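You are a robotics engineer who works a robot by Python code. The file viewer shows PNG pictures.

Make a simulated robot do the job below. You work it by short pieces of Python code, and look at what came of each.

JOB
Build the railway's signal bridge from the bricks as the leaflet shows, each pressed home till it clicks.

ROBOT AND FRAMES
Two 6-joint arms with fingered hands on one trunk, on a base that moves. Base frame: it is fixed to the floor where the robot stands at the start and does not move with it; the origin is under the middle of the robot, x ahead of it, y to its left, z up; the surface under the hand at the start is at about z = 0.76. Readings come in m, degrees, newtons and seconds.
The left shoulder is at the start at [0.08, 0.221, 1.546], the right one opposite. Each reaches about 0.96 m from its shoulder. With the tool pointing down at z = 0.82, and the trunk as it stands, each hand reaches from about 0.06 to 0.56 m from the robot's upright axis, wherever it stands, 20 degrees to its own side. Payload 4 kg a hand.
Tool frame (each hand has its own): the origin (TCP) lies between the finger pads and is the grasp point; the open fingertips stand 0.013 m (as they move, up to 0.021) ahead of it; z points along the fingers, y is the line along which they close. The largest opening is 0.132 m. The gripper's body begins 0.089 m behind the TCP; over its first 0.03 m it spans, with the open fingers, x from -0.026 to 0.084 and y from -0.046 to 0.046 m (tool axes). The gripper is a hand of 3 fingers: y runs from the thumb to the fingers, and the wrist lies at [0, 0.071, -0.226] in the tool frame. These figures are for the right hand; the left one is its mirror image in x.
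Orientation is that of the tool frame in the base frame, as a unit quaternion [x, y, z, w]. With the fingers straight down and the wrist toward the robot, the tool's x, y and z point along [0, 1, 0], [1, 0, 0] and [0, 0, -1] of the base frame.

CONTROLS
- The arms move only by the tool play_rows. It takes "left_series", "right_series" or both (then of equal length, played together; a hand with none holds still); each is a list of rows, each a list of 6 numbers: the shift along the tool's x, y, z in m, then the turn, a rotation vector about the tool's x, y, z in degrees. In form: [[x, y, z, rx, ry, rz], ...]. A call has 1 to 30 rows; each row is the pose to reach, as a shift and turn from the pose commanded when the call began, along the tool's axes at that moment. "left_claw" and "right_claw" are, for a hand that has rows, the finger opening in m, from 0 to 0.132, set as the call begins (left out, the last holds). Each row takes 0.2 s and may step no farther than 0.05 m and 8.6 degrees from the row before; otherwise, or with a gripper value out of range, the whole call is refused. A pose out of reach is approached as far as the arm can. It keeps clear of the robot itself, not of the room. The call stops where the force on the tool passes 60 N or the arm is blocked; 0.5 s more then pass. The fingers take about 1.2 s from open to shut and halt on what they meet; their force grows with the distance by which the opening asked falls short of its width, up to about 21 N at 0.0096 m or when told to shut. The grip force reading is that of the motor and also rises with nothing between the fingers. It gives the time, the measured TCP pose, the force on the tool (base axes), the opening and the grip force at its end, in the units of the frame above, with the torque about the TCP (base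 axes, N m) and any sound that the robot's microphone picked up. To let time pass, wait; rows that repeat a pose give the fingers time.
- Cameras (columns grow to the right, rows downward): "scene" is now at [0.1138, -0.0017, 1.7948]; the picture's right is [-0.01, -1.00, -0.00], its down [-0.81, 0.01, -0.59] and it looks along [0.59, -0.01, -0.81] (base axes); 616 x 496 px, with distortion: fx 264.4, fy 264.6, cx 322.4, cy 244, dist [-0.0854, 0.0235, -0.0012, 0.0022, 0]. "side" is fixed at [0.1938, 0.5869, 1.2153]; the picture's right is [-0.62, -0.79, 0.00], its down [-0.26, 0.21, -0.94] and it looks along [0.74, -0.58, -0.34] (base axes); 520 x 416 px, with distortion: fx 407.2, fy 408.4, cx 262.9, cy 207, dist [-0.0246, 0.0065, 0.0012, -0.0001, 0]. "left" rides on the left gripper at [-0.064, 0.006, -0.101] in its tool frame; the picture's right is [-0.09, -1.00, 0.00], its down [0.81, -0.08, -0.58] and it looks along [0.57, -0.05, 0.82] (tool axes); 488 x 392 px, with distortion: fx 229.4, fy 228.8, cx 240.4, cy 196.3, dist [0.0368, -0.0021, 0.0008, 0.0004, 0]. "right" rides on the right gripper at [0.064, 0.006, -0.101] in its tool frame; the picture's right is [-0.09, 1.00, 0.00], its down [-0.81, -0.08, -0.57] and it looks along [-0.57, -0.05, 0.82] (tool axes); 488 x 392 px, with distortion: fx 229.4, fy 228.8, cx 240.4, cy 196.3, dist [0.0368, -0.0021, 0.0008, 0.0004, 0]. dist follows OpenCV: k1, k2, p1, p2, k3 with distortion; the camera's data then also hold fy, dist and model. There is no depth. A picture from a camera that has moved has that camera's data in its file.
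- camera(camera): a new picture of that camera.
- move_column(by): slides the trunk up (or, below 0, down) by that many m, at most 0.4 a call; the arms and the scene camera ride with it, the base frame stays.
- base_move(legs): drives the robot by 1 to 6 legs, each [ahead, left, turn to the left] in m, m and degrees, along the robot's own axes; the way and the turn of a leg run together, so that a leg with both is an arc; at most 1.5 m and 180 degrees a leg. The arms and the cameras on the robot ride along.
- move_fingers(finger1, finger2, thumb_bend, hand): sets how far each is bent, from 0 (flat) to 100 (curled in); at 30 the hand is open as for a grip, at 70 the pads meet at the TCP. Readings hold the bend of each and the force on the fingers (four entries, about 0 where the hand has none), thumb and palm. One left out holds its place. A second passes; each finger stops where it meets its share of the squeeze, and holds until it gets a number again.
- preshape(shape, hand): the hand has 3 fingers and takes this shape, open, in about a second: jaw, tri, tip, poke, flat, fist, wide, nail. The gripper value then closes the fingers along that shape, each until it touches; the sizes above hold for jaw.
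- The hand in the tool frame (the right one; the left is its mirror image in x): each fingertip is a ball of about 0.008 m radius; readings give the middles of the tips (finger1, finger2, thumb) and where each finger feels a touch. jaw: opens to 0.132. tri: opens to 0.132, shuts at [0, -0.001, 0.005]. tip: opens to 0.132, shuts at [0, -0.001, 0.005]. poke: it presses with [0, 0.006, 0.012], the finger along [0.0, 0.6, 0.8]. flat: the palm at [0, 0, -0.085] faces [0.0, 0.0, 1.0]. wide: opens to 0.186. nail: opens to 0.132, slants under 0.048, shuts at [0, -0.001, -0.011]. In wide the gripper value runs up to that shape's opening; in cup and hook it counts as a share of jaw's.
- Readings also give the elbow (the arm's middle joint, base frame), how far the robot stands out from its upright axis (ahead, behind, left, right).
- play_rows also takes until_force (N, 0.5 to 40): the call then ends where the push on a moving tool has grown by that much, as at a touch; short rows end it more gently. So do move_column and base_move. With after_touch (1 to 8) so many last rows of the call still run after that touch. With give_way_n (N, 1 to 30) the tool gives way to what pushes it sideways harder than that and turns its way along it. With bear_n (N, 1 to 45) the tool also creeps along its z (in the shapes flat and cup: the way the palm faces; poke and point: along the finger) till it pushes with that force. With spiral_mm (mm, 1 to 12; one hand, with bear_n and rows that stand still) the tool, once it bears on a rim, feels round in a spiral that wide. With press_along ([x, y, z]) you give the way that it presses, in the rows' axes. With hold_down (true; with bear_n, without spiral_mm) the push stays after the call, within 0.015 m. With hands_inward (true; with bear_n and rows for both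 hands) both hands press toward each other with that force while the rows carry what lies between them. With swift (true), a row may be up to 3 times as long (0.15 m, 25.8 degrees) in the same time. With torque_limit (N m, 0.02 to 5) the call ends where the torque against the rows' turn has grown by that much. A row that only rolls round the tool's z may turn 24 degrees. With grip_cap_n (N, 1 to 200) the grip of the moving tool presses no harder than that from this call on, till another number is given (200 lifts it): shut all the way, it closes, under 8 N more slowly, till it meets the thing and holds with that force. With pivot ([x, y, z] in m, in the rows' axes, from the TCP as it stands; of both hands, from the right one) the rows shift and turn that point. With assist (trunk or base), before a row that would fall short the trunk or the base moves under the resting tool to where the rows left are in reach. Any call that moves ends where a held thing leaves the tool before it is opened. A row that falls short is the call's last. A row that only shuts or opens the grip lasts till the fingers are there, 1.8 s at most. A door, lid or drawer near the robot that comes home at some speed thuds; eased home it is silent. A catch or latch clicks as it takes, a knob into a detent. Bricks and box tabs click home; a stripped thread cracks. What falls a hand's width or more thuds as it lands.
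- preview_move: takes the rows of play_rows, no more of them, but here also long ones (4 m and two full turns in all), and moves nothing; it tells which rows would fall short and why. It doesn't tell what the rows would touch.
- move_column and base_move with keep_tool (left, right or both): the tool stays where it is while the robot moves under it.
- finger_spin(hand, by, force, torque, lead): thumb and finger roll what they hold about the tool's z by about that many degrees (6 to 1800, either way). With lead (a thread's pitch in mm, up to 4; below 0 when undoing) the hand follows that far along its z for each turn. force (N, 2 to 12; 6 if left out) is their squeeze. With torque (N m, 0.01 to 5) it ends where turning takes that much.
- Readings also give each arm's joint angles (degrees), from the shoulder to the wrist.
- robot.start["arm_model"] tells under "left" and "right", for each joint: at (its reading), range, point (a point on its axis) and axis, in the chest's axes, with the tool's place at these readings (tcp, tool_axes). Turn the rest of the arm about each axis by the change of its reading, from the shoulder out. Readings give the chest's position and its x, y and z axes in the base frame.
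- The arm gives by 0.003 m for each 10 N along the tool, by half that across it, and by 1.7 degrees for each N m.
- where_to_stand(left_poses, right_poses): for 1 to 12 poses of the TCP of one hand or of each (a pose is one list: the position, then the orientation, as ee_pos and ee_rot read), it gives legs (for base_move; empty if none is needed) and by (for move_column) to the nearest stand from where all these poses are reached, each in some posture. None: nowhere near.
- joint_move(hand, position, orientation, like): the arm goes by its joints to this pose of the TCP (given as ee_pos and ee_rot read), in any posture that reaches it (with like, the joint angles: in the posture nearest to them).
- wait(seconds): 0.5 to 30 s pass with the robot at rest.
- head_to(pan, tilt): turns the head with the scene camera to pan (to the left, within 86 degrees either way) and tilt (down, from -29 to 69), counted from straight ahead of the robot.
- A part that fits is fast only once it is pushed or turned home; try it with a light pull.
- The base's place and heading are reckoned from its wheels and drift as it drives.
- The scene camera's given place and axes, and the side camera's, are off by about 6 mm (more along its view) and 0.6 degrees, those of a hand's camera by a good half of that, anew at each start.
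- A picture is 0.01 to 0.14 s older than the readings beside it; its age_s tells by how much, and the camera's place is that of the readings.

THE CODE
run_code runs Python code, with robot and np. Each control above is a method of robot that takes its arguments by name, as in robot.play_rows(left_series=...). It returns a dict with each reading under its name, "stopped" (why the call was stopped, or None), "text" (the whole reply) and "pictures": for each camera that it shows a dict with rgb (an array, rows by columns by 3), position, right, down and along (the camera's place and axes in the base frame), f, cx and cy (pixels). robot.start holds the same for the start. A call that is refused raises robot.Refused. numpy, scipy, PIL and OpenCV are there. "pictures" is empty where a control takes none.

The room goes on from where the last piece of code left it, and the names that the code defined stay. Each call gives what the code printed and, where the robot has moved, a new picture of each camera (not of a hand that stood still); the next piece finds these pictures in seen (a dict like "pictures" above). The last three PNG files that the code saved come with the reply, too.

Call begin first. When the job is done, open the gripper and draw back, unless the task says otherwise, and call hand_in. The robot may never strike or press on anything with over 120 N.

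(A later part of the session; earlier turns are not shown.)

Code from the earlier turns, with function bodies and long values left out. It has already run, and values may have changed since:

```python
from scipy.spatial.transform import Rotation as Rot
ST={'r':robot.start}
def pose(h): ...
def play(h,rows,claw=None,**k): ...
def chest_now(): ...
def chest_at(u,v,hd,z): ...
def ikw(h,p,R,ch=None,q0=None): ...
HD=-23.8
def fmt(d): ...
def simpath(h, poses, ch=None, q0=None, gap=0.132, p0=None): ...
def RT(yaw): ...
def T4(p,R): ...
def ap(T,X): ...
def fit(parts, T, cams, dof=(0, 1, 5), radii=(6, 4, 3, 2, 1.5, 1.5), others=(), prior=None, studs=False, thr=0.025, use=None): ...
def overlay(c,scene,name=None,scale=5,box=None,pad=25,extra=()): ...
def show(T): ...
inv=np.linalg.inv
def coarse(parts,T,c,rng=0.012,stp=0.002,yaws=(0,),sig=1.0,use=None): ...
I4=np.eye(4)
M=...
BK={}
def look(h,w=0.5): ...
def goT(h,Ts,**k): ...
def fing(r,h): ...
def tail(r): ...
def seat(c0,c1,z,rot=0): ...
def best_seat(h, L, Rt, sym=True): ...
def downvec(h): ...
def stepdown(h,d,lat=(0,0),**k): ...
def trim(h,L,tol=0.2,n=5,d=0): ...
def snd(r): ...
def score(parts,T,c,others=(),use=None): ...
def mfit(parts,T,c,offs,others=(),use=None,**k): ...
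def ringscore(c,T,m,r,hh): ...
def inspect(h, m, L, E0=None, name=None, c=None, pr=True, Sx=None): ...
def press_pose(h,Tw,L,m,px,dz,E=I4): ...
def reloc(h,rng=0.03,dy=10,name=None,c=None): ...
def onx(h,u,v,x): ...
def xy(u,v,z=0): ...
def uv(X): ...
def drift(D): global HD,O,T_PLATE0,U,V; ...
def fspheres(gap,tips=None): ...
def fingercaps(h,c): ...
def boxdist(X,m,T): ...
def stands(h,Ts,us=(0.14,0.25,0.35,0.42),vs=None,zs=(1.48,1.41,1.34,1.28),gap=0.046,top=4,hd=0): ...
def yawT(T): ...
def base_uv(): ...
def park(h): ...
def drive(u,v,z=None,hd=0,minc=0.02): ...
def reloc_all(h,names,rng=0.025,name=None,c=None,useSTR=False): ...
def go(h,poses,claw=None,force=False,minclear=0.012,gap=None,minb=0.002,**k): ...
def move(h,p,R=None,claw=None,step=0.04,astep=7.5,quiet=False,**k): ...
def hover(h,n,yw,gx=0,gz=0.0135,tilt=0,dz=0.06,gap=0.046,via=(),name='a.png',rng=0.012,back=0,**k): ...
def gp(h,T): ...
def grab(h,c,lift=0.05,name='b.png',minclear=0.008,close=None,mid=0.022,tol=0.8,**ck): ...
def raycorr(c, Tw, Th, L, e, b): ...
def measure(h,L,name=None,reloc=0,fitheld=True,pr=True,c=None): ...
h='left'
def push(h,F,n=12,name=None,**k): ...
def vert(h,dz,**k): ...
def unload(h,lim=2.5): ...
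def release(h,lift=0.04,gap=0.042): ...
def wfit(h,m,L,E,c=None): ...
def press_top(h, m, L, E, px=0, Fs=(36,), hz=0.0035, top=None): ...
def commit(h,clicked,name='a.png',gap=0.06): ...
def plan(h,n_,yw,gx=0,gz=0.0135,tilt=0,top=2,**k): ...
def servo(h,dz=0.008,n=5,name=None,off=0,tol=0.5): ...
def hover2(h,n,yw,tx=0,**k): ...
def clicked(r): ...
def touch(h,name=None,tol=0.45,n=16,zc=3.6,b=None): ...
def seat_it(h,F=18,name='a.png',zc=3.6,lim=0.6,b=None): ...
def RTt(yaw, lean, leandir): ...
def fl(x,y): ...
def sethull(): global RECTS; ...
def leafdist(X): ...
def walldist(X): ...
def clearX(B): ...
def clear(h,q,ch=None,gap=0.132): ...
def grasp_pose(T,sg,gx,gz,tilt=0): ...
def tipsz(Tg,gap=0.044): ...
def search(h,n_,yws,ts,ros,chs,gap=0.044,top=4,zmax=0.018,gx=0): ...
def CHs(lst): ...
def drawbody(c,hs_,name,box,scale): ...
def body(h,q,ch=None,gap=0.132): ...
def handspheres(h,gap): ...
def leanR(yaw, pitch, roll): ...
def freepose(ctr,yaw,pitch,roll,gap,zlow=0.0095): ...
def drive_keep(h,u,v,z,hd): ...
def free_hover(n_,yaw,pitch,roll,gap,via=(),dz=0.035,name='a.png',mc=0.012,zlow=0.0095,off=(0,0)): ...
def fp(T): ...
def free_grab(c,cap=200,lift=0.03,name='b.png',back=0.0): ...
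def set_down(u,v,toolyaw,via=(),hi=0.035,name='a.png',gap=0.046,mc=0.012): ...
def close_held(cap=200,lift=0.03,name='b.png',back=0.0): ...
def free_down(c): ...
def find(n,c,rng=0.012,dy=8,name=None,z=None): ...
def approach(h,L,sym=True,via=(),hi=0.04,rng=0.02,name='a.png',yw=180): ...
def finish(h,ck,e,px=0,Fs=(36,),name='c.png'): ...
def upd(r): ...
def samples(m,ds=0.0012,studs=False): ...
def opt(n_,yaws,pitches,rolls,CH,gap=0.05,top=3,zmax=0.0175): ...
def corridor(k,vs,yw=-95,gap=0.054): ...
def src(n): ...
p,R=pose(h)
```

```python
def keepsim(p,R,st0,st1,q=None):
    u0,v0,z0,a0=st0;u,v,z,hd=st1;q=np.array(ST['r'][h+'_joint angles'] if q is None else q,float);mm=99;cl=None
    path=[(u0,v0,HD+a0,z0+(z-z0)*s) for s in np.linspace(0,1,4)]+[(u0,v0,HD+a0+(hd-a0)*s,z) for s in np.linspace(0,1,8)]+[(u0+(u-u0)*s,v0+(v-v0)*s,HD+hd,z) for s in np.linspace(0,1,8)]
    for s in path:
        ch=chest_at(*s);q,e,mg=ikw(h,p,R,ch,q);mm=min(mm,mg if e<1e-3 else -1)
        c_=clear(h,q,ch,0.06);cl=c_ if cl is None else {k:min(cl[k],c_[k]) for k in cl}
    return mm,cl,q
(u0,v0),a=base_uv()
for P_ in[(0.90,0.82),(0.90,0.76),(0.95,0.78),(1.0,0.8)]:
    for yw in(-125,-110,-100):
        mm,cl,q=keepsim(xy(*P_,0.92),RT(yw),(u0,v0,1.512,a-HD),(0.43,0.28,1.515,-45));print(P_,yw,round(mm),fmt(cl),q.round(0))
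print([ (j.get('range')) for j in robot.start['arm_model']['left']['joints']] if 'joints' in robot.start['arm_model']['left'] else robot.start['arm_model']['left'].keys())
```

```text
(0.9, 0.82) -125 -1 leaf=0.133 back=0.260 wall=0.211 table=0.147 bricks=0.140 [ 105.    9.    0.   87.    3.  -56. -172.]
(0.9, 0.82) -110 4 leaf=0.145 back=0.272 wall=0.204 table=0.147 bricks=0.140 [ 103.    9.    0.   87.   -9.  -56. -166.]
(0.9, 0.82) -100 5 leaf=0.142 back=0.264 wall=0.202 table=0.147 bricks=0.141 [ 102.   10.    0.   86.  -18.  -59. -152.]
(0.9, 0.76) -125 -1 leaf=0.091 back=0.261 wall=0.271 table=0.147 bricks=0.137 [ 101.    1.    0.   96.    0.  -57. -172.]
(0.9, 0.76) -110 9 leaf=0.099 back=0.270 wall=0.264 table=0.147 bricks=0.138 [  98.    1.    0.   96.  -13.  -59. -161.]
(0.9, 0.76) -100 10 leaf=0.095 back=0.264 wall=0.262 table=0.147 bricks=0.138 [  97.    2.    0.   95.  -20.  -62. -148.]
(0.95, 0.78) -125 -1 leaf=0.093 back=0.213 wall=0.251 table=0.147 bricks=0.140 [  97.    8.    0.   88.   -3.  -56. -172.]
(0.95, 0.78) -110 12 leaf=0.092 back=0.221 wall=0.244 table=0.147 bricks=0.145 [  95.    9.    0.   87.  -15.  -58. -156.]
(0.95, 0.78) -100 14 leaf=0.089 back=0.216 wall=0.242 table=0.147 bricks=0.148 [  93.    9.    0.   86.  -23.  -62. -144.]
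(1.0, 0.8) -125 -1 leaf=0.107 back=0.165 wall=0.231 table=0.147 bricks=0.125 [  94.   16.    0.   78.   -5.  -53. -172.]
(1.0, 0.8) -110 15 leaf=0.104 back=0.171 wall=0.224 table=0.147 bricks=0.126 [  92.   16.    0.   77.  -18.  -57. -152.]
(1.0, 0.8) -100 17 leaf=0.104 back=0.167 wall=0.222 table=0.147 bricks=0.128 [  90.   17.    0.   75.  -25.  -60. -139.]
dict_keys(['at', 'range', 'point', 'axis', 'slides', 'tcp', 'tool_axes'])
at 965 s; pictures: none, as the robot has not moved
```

```python
go(h,[(xy(0.98,0.80,0.92),RT(-100))])
drive_keep(h,0.43,0.28,1.515,-45)
c=reloc_all(h,['blackL','w4','blue2'],name='b.png')
print(base_uv(),HD)
```

```text
keep check 15 leaf=0.103 back=0.188 wall=0.222 table=0.146 bricks=0.134
[]
stand [0.4363 0.2756] -44.8 1.5136 tool [0.9785 0.7982 0.9207] [92.6, 14.4, 0.0, 79.7, -23.0, -61.1, -142.6]
Traceback (most recent call last):
  File "code105", line 3, in <module>
    c=reloc_all(h,['blackL','w4','blue2'],name='b.png')
  File "code44", line 31, in reloc_all
    T,s=coarse(parts,G_,c,rng,0.002,np.arange(-2,2.1,0.5));T,inf=fit(parts,T,[c],radii=(3,2,1.5,1.2))
                                                                 ~~~^^^^^^^^^^^^^^^^^^^^^^^^^^^^^^^^^
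  File "code21", line 112, in fit
    sol=least_squares(res,xt[dof],diff_step=None,x_scale=1.0,max_nfev=15);xt[dof]=sol.x
  File "code21", line 108, in res
    r=np.concatenate(r)
ValueError: need at least one array to concatenate
at 976 s; pictures: scene, right, left, side
```

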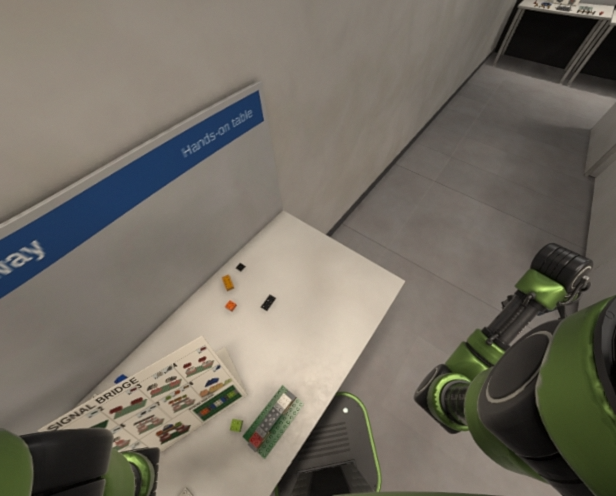

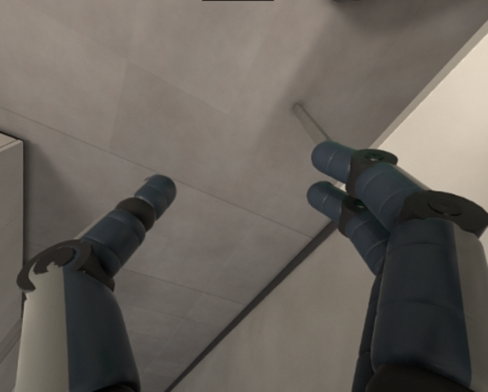

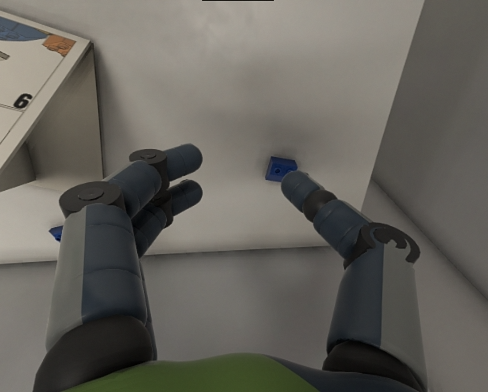

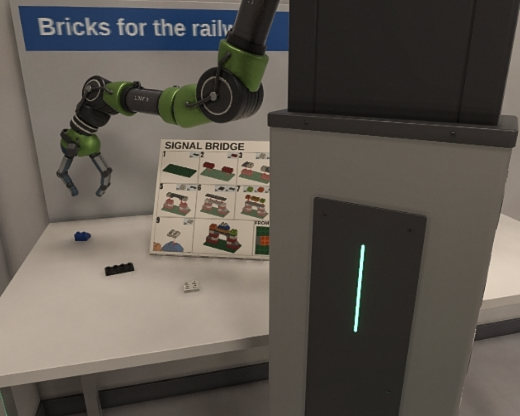

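```python
go(h,[(xy(1.08,0.78,0.87),leanR(-95,0,-3))],claw=0.054)
c=look(h);overlay(c,[(M[BK[n]['k']],BK[n]['T']) for n in('w4','blue2','blue1')],'a.png',2.2,box=(0,0,488,392))
ch=chest_now()
(u0,v0),a=base_uv()
corridor((u0,v0,ST['r']['chest position'][2],a-HD),[0.74,0.68,0.64,0.60,0.56,0.51])
```

```text
(np.float64(0.43638254047564673), np.float64(0.27566556137683146), 1.5127, np.float64(-44.84588900273262))
   v=0.74 [ 0.037  1.135  0.86   0.    23.636]
   v=0.68 [ 0.035  1.135  0.86   0.    36.165]
   v=0.64 [ 0.028  1.135  0.83   0.    32.119]
   v=0.60 [ 0.028  1.135  0.83   0.    36.921]
   v=0.56 [ 0.03   1.135  0.86   0.    42.914]
   v=0.51 [ 0.039  1.135  0.86   4.    40.849]
at 979 s; pictures: scene, left, side, a.png
```

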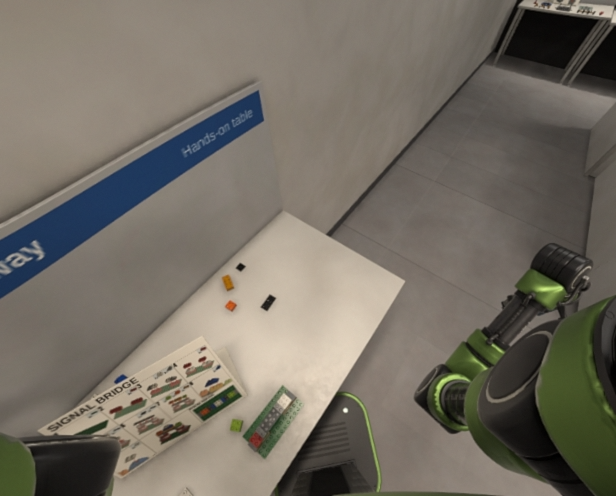

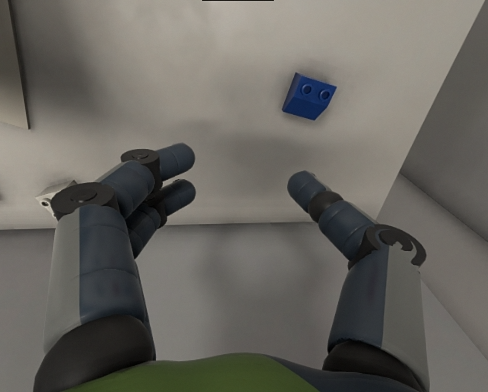

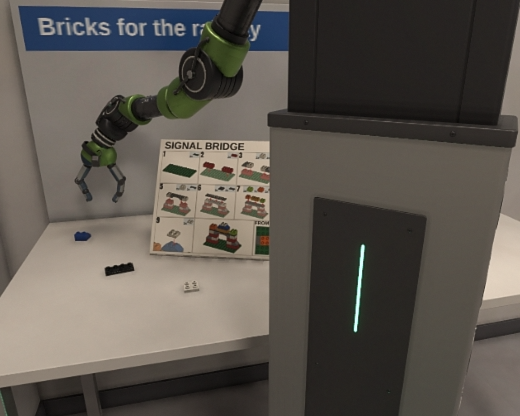

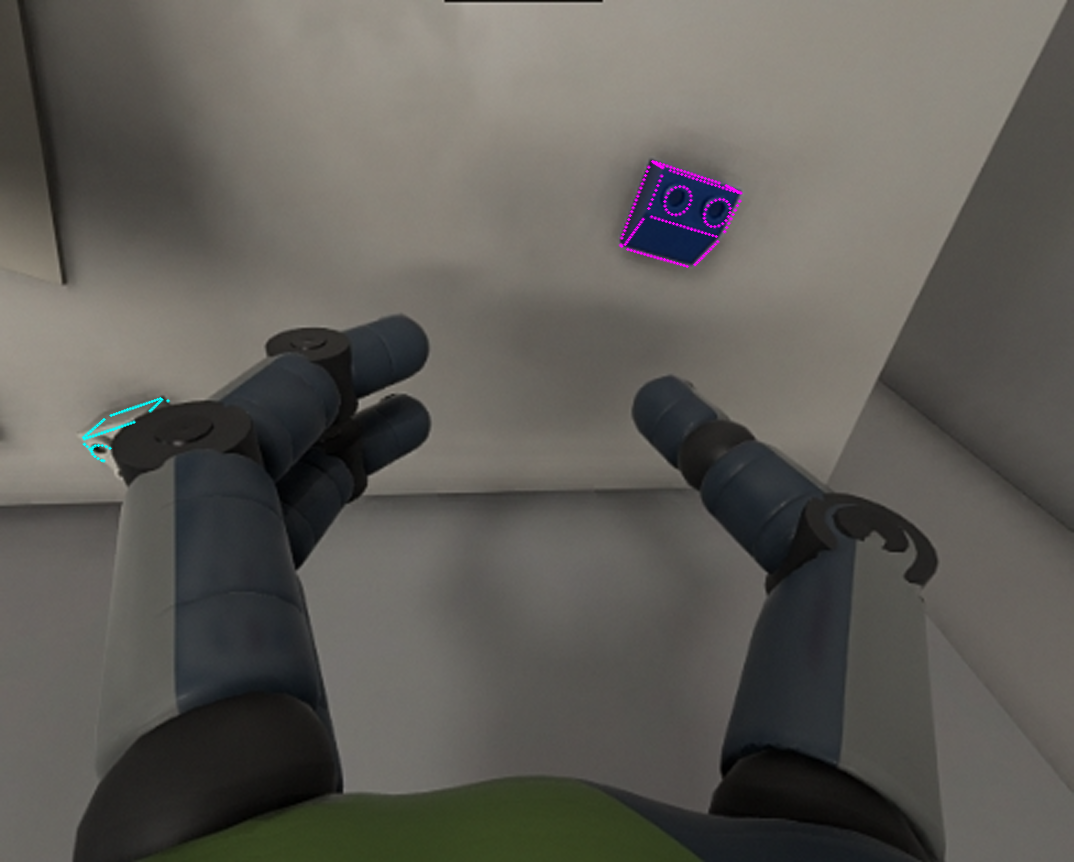

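```python
T,inf=find('blue1',c,0.006,4)
o=opt('w4',range(-115,-80,5),(0,3,6,9,12),(-8,-4,0,4),{'now':chest_now()},gap=0.054,top=8)
print(show(BK['w4']['T']))
```

```text
blue1 uvz=[1.0577 0.8429 0.7605] tilt=[0. 0.] yawT=-15.66 0.85 201 moved 0.9 mm
w4
  0.009 yw=-90 pitch=9 roll=-4 now mg=10 leaf=0.011 back=0.023 wall=0.424 table=0.002 bricks=0.017 [ 61.  32.   0.  24. -56. -51. -67.]
  0.009 yw=-90 pitch=9 roll=0 now mg=10 leaf=0.011 back=0.023 wall=0.421 table=0.002 bricks=0.018 [ 62.  33.   0.  24. -51. -48. -71.]
  0.008 yw=-90 pitch=9 roll=4 now mg=9 leaf=0.010 back=0.024 wall=0.417 table=0.001 bricks=0.021 [ 64.  34.   0.  23. -46. -46. -76.]
  0.008 yw=-115 pitch=0 roll=-4 now mg=10 leaf=0.010 back=0.008 wall=0.429 table=0.002 bricks=0.015 [ 61.  32.   0.  24. -56. -39. -92.]
  0.007 yw=-105 pitch=6 roll=4 now mg=9 leaf=0.009 back=0.018 wall=0.418 table=0.001 bricks=0.020 [ 65.  34.   0.  23. -44. -39. -93.]
  0.006 yw=-100 pitch=6 roll=-4 now mg=13 leaf=0.008 back=0.023 wall=0.424 table=0.002 bricks=0.017 [ 61.  31.   0.  27. -56. -46. -77.]
  0.004 yw=-85 pitch=12 roll=-4 now mg=13 leaf=0.006 back=0.020 wall=0.426 table=0.002 bricks=0.015 [ 60.  31.   0.  27. -56. -53. -62.]
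  0.003 yw=-110 pitch=6 roll=4 now mg=12 leaf=0.005 back=0.015 wall=0.419 table=0.001 bricks=0.020 [  66.   33.    0.   26.  -41.  -37. -100.]
uvz=[1.1603 0.6014 0.7605] tilt=[0. 0.] yawT=109.12
at 979 s; pictures: none, as the robot has not moved
```

```python
CH={(u,v,z,hd):chest_at(u,v,HD+hd,z) for u in(0.437,0.445) for v in(0.276,0.32,0.36) for z in(1.505,1.513,1.52,1.53) for hd in(-45,)}
o=opt('w4',range(-110,-85,5),(0,3,6),(-8,-4,0),CH,gap=0.054,top=12)
```

```text
w4
  0.018 yw=-90 pitch=6 roll=-4 (0.445, 0.276, 1.513, -45) mg=9 leaf=0.020 back=0.022 wall=0.424 table=0.002 bricks=0.017 [ 61.  33.   0.  23. -56. -52. -70.]
  0.016 yw=-90 pitch=6 roll=-4 (0.437, 0.276, 1.505, -45) mg=10 leaf=0.018 back=0.022 wall=0.424 table=0.002 bricks=0.017 [ 61.  33.   0.  24. -55. -53. -71.]
  0.015 yw=-90 pitch=6 roll=0 (0.445, 0.36, 1.53, -45) mg=10 leaf=0.017 back=0.022 wall=0.421 table=0.002 bricks=0.018 [ 54.  31.   0.  24. -50. -54. -66.]
  0.015 yw=-95 pitch=3 roll=0 (0.445, 0.276, 1.505, -45) mg=11 leaf=0.019 back=0.015 wall=0.421 table=0.002 bricks=0.020 [ 63.  33.   0.  25. -49. -50. -82.]
  0.015 yw=-100 pitch=3 roll=0 (0.445, 0.36, 1.53, -45) mg=10 leaf=0.017 back=0.015 wall=0.421 table=0.002 bricks=0.018 [ 54.  31.   0.  24. -51. -50. -75.]
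  0.015 yw=-95 pitch=3 roll=-4 (0.445, 0.276, 1.505, -45) mg=13 leaf=0.017 back=0.016 wall=0.424 table=0.002 bricks=0.018 [ 61.  32.   0.  27. -54. -52. -78.]
  0.014 yw=-90 pitch=6 roll=-4 (0.445, 0.32, 1.52, -45) mg=12 leaf=0.016 back=0.022 wall=0.424 table=0.002 bricks=0.017 [ 56.  30.   0.  26. -54. -56. -67.]
  0.014 yw=-100 pitch=3 roll=-4 (0.445, 0.276, 1.513, -45) mg=12 leaf=0.016 back=0.017 wall=0.425 table=0.002 bricks=0.016 [ 62.  31.   0.  26. -55. -47. -80.]
  0.013 yw=-95 pitch=3 roll=0 (0.445, 0.32, 1.513, -45) mg=14 leaf=0.015 back=0.015 wall=0.421 table=0.002 bricks=0.020 [ 58.  31.   0.  28. -49. -53. -79.]
  0.013 yw=-100 pitch=3 roll=-4 (0.445, 0.36, 1.53, -45) mg=11 leaf=0.015 back=0.017 wall=0.425 table=0.002 bricks=0.016 [ 52.  30.   0.  25. -56. -53. -71.]
  0.013 yw=-90 pitch=6 roll=-4 (0.437, 0.32, 1.513, -45) mg=12 leaf=0.015 back=0.022 wall=0.424 table=0.002 bricks=0.017 [ 56.  31.   0.  26. -54. -56. -68.]
  0.013 yw=-90 pitch=6 roll=-4 (0.437, 0.36, 1.52, -45) mg=11 leaf=0.015 back=0.021 wall=0.424 table=0.002 bricks=0.017 [ 52.  31.   0.  25. -53. -58. -64.]
at 979 s; pictures: none, as the robot has not moved
```

```python
r=upd(robot.move_column(by=-0.008,keep_tool=h));print(ST['r']['chest position'])
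def TL(u,v,z,yw=-95,p_=0,r_=-3):return T4(xy(u,v,z),leanR(yw,p_,r_))
goT(h,[TL(1.135,0.74,0.86),TL(1.135,0.68,0.85),TL(1.135,0.64,0.83,-92,2)],minclear=0.02,step=0.015)
c=look(h);T,inf=find('w4',c,0.006,6,'a.png');print(ST['r']['chest position'],ST['r'][h+'_mean force'])
overlay(c,[(M[BK[n]['k']],BK[n]['T']) for n in('w4','blue2')],'b.png',2.2,box=(0,0,488,392));
```

```text
[0.5118, 0.0805, 1.5046]
w4 uvz=[1.1585 0.5997 0.7605] tilt=[0. 0.] yawT=105.58 0.8 99 moved 2.4 mm
[0.5118, 0.08, 1.5048] [-0.22, 0.15, 0.24]
at 984 s; pictures: scene, right, left, side, a.png, b.png
```

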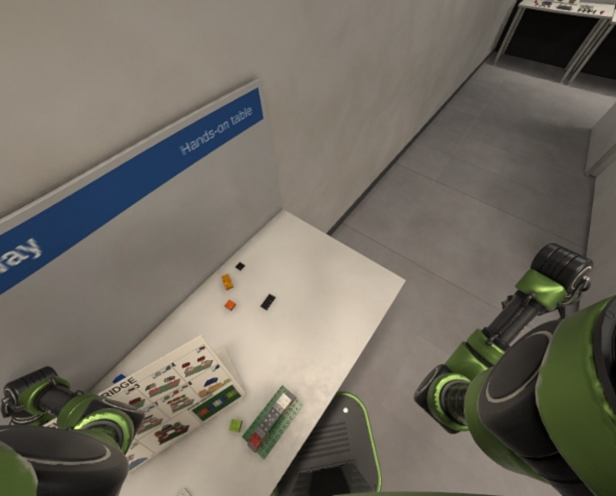

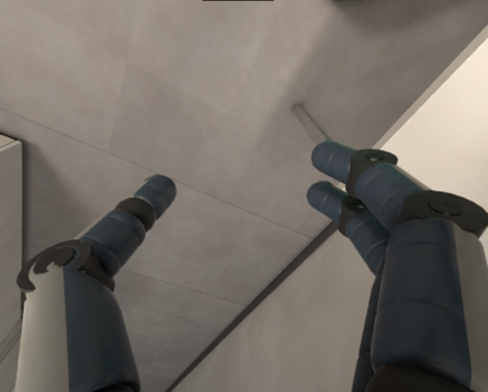

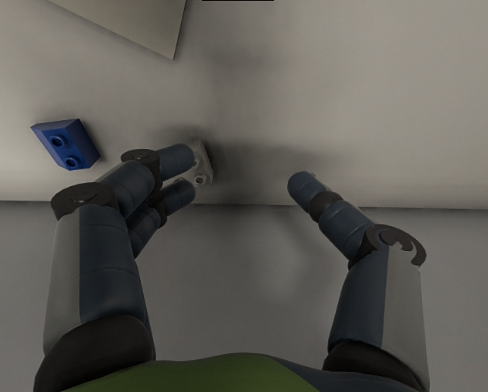

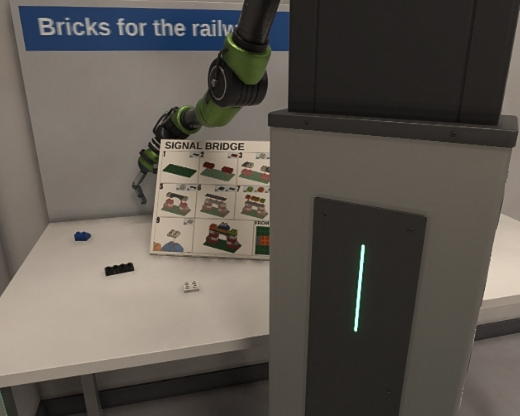

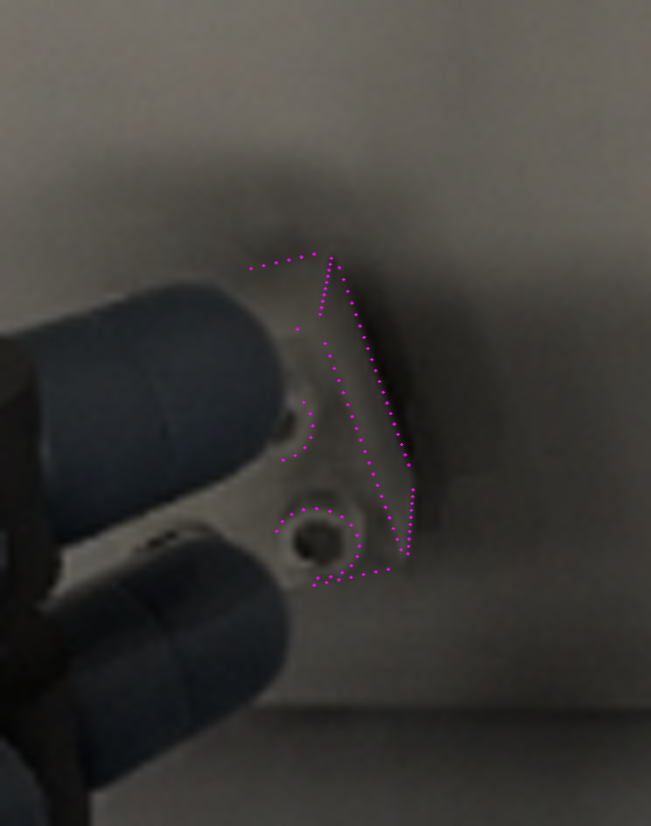

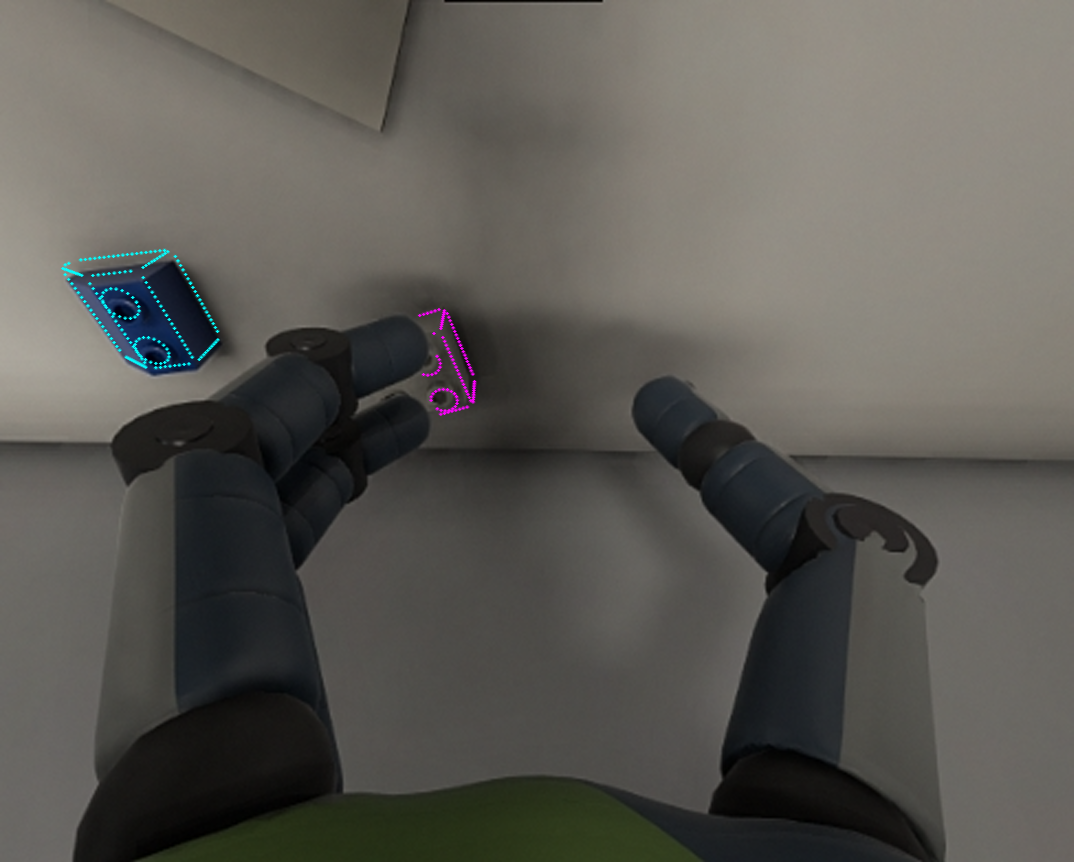

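```python
T,inf=find('blue2',c,0.008,6);BK['blue2']['T']=T
c=free_hover('w4',-90,6,-4,0.054,dz=0.033)
```

```text
blue2 uvz=[1.1448 0.5105 0.7605] tilt=[0. 0.] yawT=-79.81 0.81 193 moved 3.5 mm
w4 uvz=[1.1589 0.5994 0.7605] tilt=[0. 0.] yawT=106.12 0.96 194 moved 2.4 mm
descent True 11 leaf=0.015 back=0.023 wall=0.426 table=0.002 bricks=0.016 [-0.07, 0.19, 0.29] 1.5037
at 986 s; pictures: scene, left, side, a.png
```

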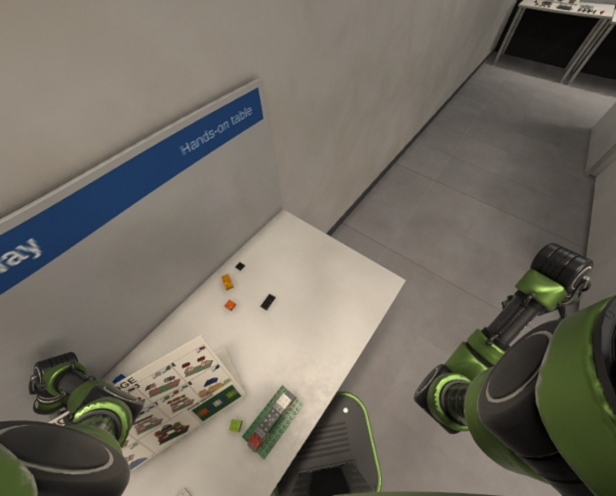

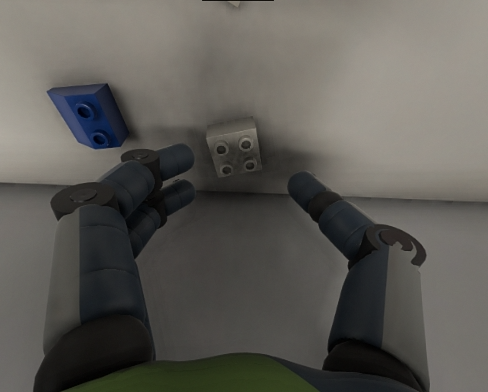

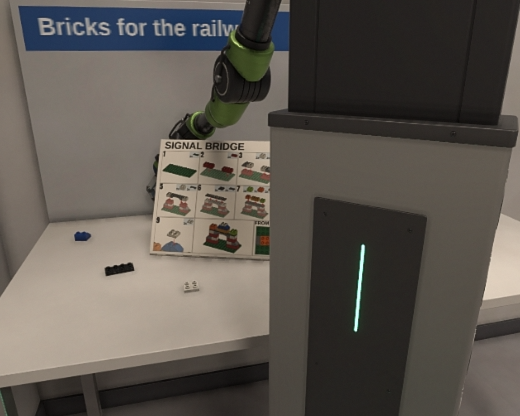

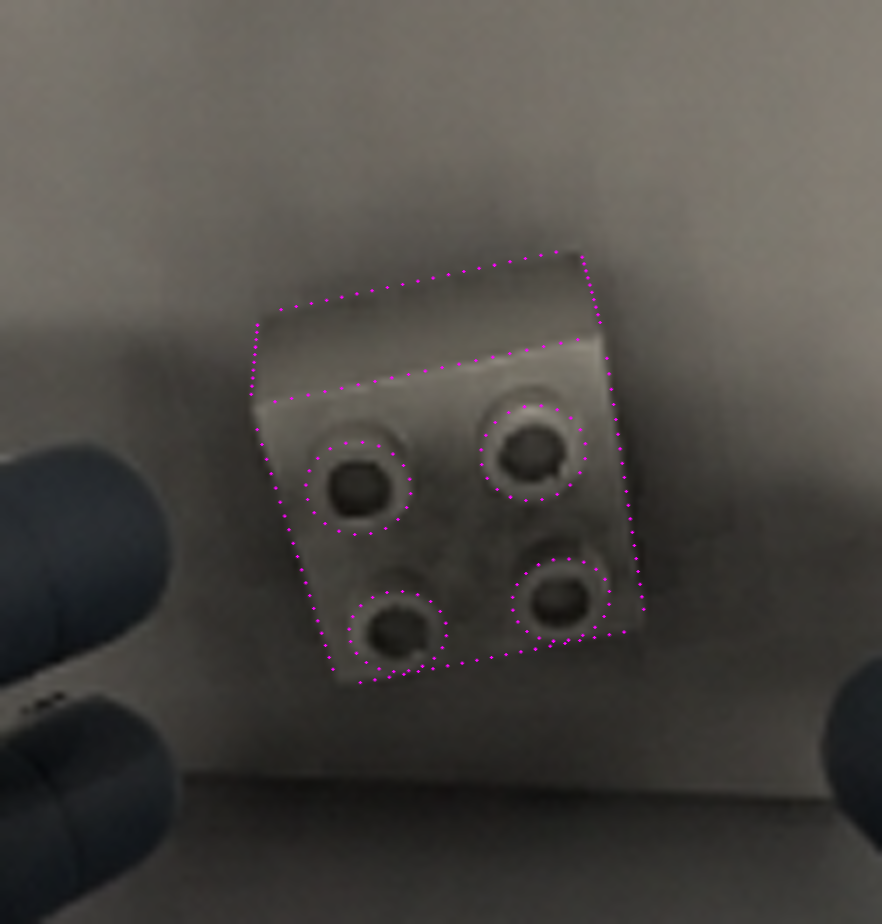

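```python
free_down(c)
close_held(200,0.025,back=0.006)
print(fmt(clear(h,ST['r'][h+'_joint angles'],None,0.032)))
```

```text
w4 uvz=[1.1586 0.6005 0.7605] tilt=[0. 0.] yawT=106.11 0.92 194 moved 1.2 mm
w4 uvz=[1.1602 0.5998 0.7605] tilt=[0. 0.] yawT=105.92 0.93 189 moved 1.7 mm
w4 uvz=[1.1589 0.6001 0.7605] tilt=[0. 0.] yawT=105.79 0.92 188 moved 1.4 mm
at grasp [-0.3  0.4 -0.3  0.3  0.1 -0.1]
gap=0.0276 gf=20.6 ff=[10.7, 10.6, 0.0, 0.1, 21.5, 0.0] tips=[[-0.0123, 0.0213, 0.0046], [0.0124, 0.021, 0.0056], [-0.0004, -0.0219, 0.0029]] F=[-0.2, 0.3, 0.4] []
closed uvz=[1.1628 0.6009 0.7606] tilt=[ 0.56 -2.17] yawT=94.36 0.83
lifted uvz=[1.1558 0.6007 0.7853] tilt=[-0.28 -2.85] yawT=94.73 0.95 0.0275
leaf=0.009 back=0.032 wall=0.428 table=0.026 bricks=0.039
at 996 s; pictures: scene, left, side, b.png
```

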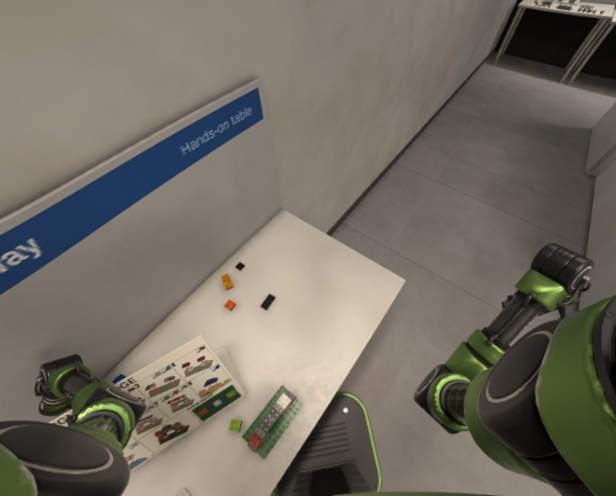

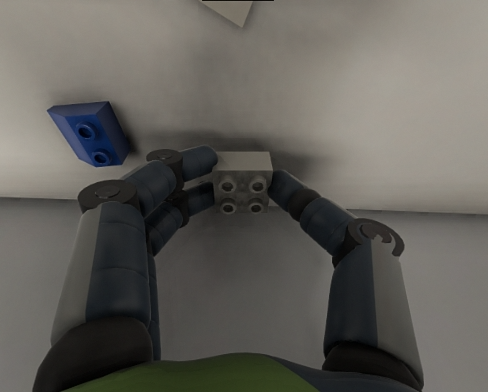

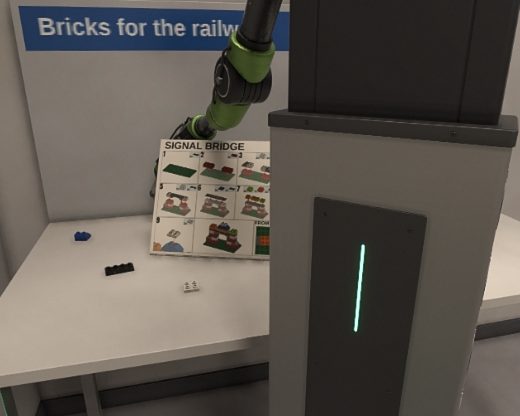

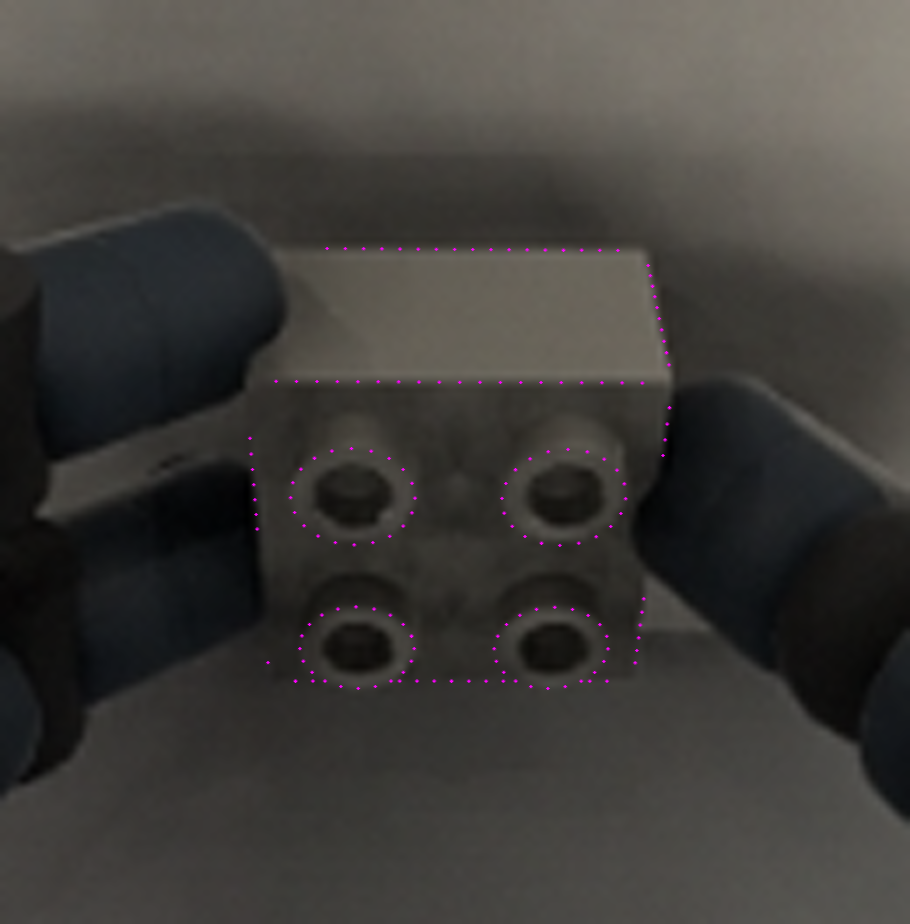

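```python
p,R=pose(h);print(uv(p))
for first in [TL(1.150,0.602,0.805,-90,3,-4),TL(1.146,0.605,0.81,-90,1,-4),TL(1.14,0.61,0.82,-92,0,-3)]:
    seq=[];q=np.array(ST['r'][h+'_joint angles'])
    rv=Rot.from_matrix(R.T@first[:3,:3]).as_rotvec()
    for s in np.linspace(0,1,6):
        q,e,mg=ikw(h,p+(first[:3,3]-p)*s,R@Rot.from_rotvec(rv*s).as_matrix(),None,q);cl=clear(h,q,None,0.032);seq.append('%.3f/%.3f'%(cl['leaf'],cl['back']))
    print(seq)
```

```text
[1.1519 0.5998 0.8025]
['0.011/0.030', '0.013/0.029', '0.015/0.028', '0.016/0.027', '0.018/0.026', '0.020/0.024']
['0.011/0.030', '0.014/0.029', '0.016/0.028', '0.019/0.026', '0.022/0.024', '0.024/0.022']
['0.011/0.030', '0.014/0.030', '0.016/0.030', '0.019/0.029', '0.022/0.028', '0.025/0.027']
at 996 s; pictures: none, as the robot has not moved
```

```python
goT(h,[TL(1.14,0.61,0.82,-92,0,-3)],minclear=0.010,step=0.008,astep=2)
goT(h,[TL(1.135,0.68,0.85),TL(1.13,0.74,0.86),TL(1.06,0.78,0.87)],minclear=0.02,step=0.015)
set_down(0.96,0.80,-100)
```

```text
down ["stopped in row 10 (left hand): the force on the tool changed by as much as was asked; the commanded pose now lies on the row's line, as far along as the tool got"] [0.9607 0.8    0.7593]
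w4 uvz=[0.9608 0.8008 0.7605] tilt=[0. 0.] yawT=84.06 0.89 197 moved 0.8 mm
at 1013 s; pictures: scene, left, side, a.png
```

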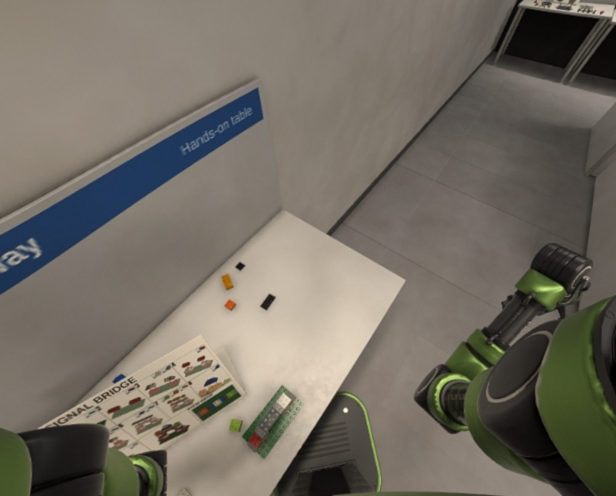

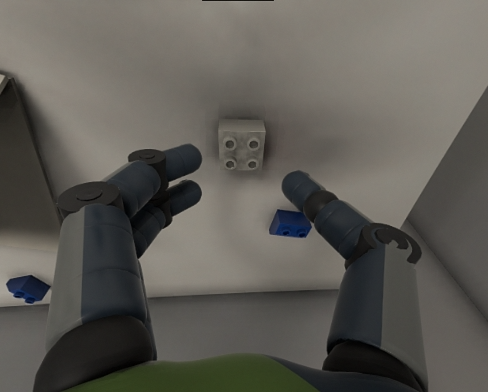

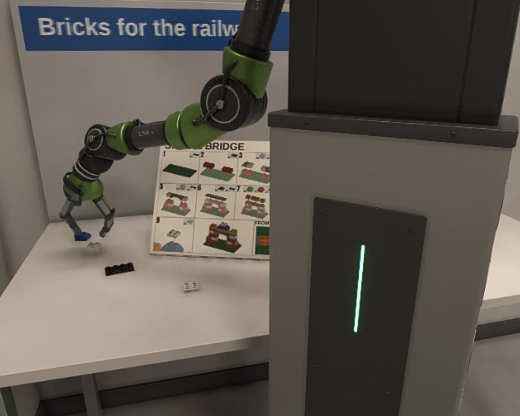

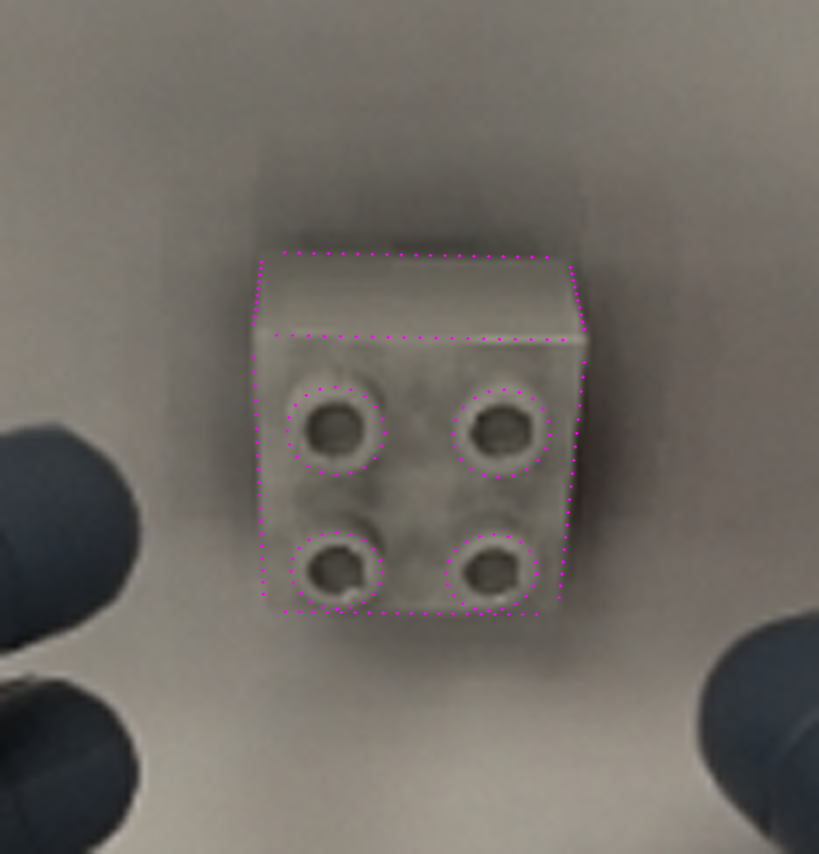

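```python
print(show(BK['blue2']['T']))
(u0,v0),a=base_uv()
CH={z:chest_at(u0,v0,a,z) for z in(1.503,1.515,1.53)}
o=opt('blue2',range(-95,-75,5),(0,2),(-6,-3,0),CH,gap=0.046,top=8)
o=opt('blue2',range(-185,-150,5),(-6,0,6),(-16,-8,0,8,16),CH,gap=0.046,top=4,zmax=0.03)
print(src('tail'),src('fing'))
```

```text
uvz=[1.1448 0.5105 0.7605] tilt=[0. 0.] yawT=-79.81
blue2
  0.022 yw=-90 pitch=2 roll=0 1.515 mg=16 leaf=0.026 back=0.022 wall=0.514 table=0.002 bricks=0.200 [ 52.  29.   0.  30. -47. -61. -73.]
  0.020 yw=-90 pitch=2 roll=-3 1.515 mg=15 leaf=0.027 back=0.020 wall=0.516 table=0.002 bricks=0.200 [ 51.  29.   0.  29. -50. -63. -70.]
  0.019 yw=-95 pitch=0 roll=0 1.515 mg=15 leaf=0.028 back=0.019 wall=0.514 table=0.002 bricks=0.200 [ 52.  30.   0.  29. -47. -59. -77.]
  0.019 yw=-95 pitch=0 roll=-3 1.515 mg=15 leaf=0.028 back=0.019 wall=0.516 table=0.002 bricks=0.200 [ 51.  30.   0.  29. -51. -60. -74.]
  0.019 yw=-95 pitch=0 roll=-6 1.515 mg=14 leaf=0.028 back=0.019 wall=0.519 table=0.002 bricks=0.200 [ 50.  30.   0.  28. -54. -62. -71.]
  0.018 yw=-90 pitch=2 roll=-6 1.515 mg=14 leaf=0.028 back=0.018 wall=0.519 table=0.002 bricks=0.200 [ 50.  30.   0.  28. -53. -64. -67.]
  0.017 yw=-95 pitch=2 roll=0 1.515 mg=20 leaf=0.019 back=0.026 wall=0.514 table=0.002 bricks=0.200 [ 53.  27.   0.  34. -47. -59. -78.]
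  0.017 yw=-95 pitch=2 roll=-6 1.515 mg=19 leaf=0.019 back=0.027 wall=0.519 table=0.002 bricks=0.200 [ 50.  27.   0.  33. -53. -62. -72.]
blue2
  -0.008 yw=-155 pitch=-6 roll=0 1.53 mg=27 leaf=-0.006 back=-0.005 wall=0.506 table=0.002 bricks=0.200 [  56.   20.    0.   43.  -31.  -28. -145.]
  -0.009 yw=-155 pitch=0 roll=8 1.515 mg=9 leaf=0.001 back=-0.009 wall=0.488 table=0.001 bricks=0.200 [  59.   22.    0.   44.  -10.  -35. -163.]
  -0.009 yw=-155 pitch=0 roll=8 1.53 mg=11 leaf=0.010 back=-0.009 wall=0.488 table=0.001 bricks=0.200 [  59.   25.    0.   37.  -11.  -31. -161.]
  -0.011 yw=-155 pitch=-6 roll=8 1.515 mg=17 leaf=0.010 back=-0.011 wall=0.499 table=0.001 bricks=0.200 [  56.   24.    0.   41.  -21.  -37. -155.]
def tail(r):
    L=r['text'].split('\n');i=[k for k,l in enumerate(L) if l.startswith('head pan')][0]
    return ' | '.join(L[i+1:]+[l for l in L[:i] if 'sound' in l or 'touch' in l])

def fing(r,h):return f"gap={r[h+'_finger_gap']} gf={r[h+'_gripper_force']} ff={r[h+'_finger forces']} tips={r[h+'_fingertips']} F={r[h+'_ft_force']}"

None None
at 1013 s; pictures: none, as the robot has not moved
```

```python
goT(h,[TL(1.02,0.78,0.87)],claw=0.046)
z0=ST['r']['chest position'][2];r=upd(robot.move_column(by=float(1.514-z0),keep_tool=h));print(ST['r']['chest position'])
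goT(h,[TL(1.13,0.74,0.86),TL(1.135,0.68,0.855),TL(1.137,0.61,0.83),TL(1.137,0.56,0.83,-93,1)],minclear=0.02,step=0.015)
print(ST['r']['chest position'])
c=free_hover('blue2',-88,2,-3,0.046,dz=0.033,zlow=0.009)
```

```text
[0.5116, 0.0804, 1.5147]
[0.5106, 0.0798, 1.5132]
blue2 uvz=[1.1453 0.5103 0.7605] tilt=[0. 0.] yawT=-80.04 0.77 150 moved 0.6 mm
descent True 11 leaf=0.029 back=0.016 wall=0.515 table=0.001 bricks=0.200 [-0.02, 0.0, -0.02] 1.5132
at 1023 s; pictures: scene, right, left, side, a.png
```

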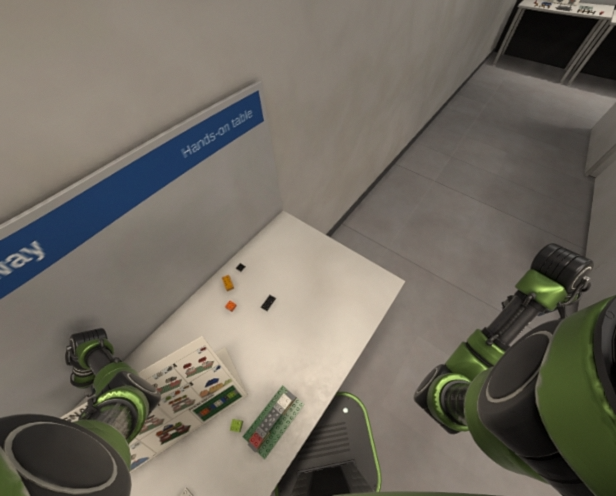

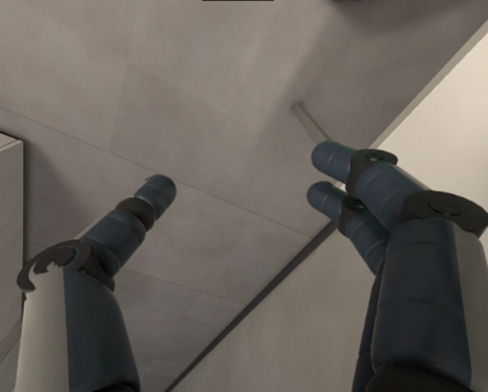

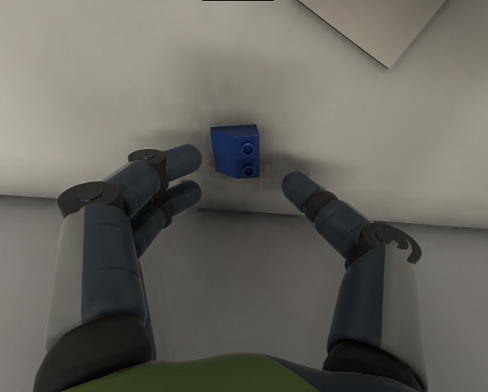

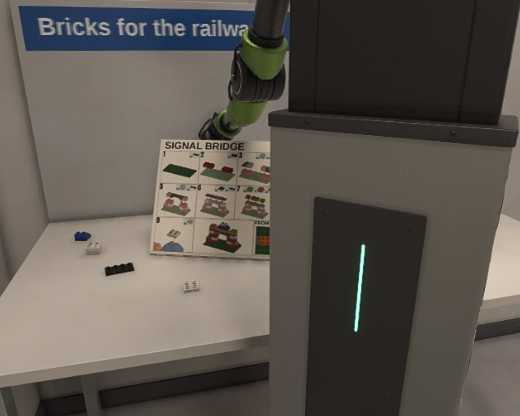

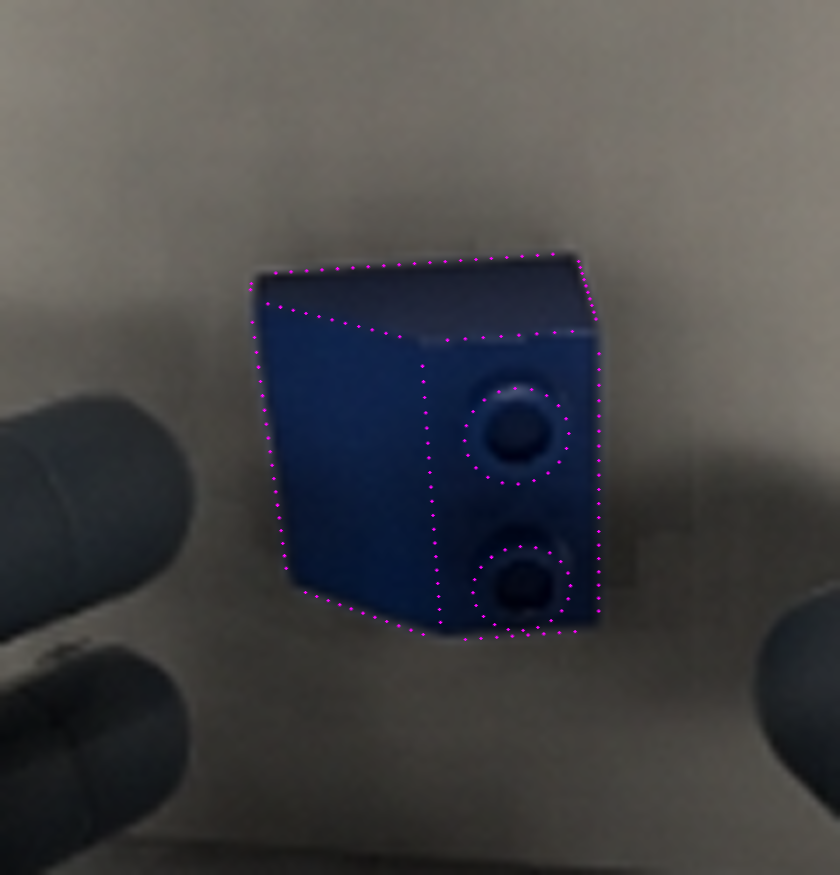

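```python
free_down(c)
n_='blue2';m=M['sl'];T=BK[n_]['T']
r=play(h,[[0]*6]*8,0.0,grip_cap_n=8);print(fing(r,h),snd(r))
c=look(h);Tc,s=coarse([(m,I4)],T,c,0.004,0.001,np.arange(-15,16,3));Th,inf=fit([(m,I4)],Tc,[c],dof=range(6),radii=(3,2,1.5,1.2),prior=[3,3,0.7,3,3,5]);print(show(Th),inf)
overlay(c,[(m,Th)],'b.png',7,pad=35);print(fing(ST['r'],h))
tips=ap(c['tool'],np.array(ST['r'][h+'_fingertips']));print(ap(inv(Th),tips)*1e3)
```

```text
blue2 uvz=[1.1451 0.5093 0.7605] tilt=[0. 0.] yawT=-79.63 0.62 151 moved 1.1 mm
blue2 uvz=[1.1454 0.5102 0.7605] tilt=[0. 0.] yawT=-79.46 0.88 154 moved 1.0 mm
blue2 uvz=[1.1449 0.5104 0.7605] tilt=[0. 0.] yawT=-79.45 0.84 154 moved 0.5 mm
at grasp [-0.5 -0.3 -0.6  0.4 -0.  -0. ]
gap=0.0278 gf=7.9 ff=[3.0, 3.1, 0.0, 0.0, 6.4, 0.0] tips=[[-0.0116, 0.0212, 0.0038], [0.0118, 0.0184, 0.0042], [0.0002, -0.0204, 0.0024]] F=[-0.4, 0.2, 4.1] []
uvz=[1.1467 0.5093 0.7603] tilt=[-0.72  3.78] yawT=-83.02 {'n': 92, 'nv': 108, 'inl': 0.77, 'med': 0.18, 'd': array([ 0.15,  1.26, -0.16,  3.81, -0.57, -0.55])}
gap=0.0278 gf=7.8 ff=[2.9, 2.9, 0.1, 0.0, 6.4, 0.0] tips=[[-0.0116, 0.0212, 0.0038], [0.0118, 0.0184, 0.0042], [0.0002, -0.0204, 0.0024]] F=[-0.7, -0.3, 3.1]
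[[ 18.6281 -13.6281  12.6459]
 [ 17.8667   9.9153  13.4744]
 [-21.8226   1.6753  13.7896]]
at 1031 s; pictures: scene, left, side, b.png
```

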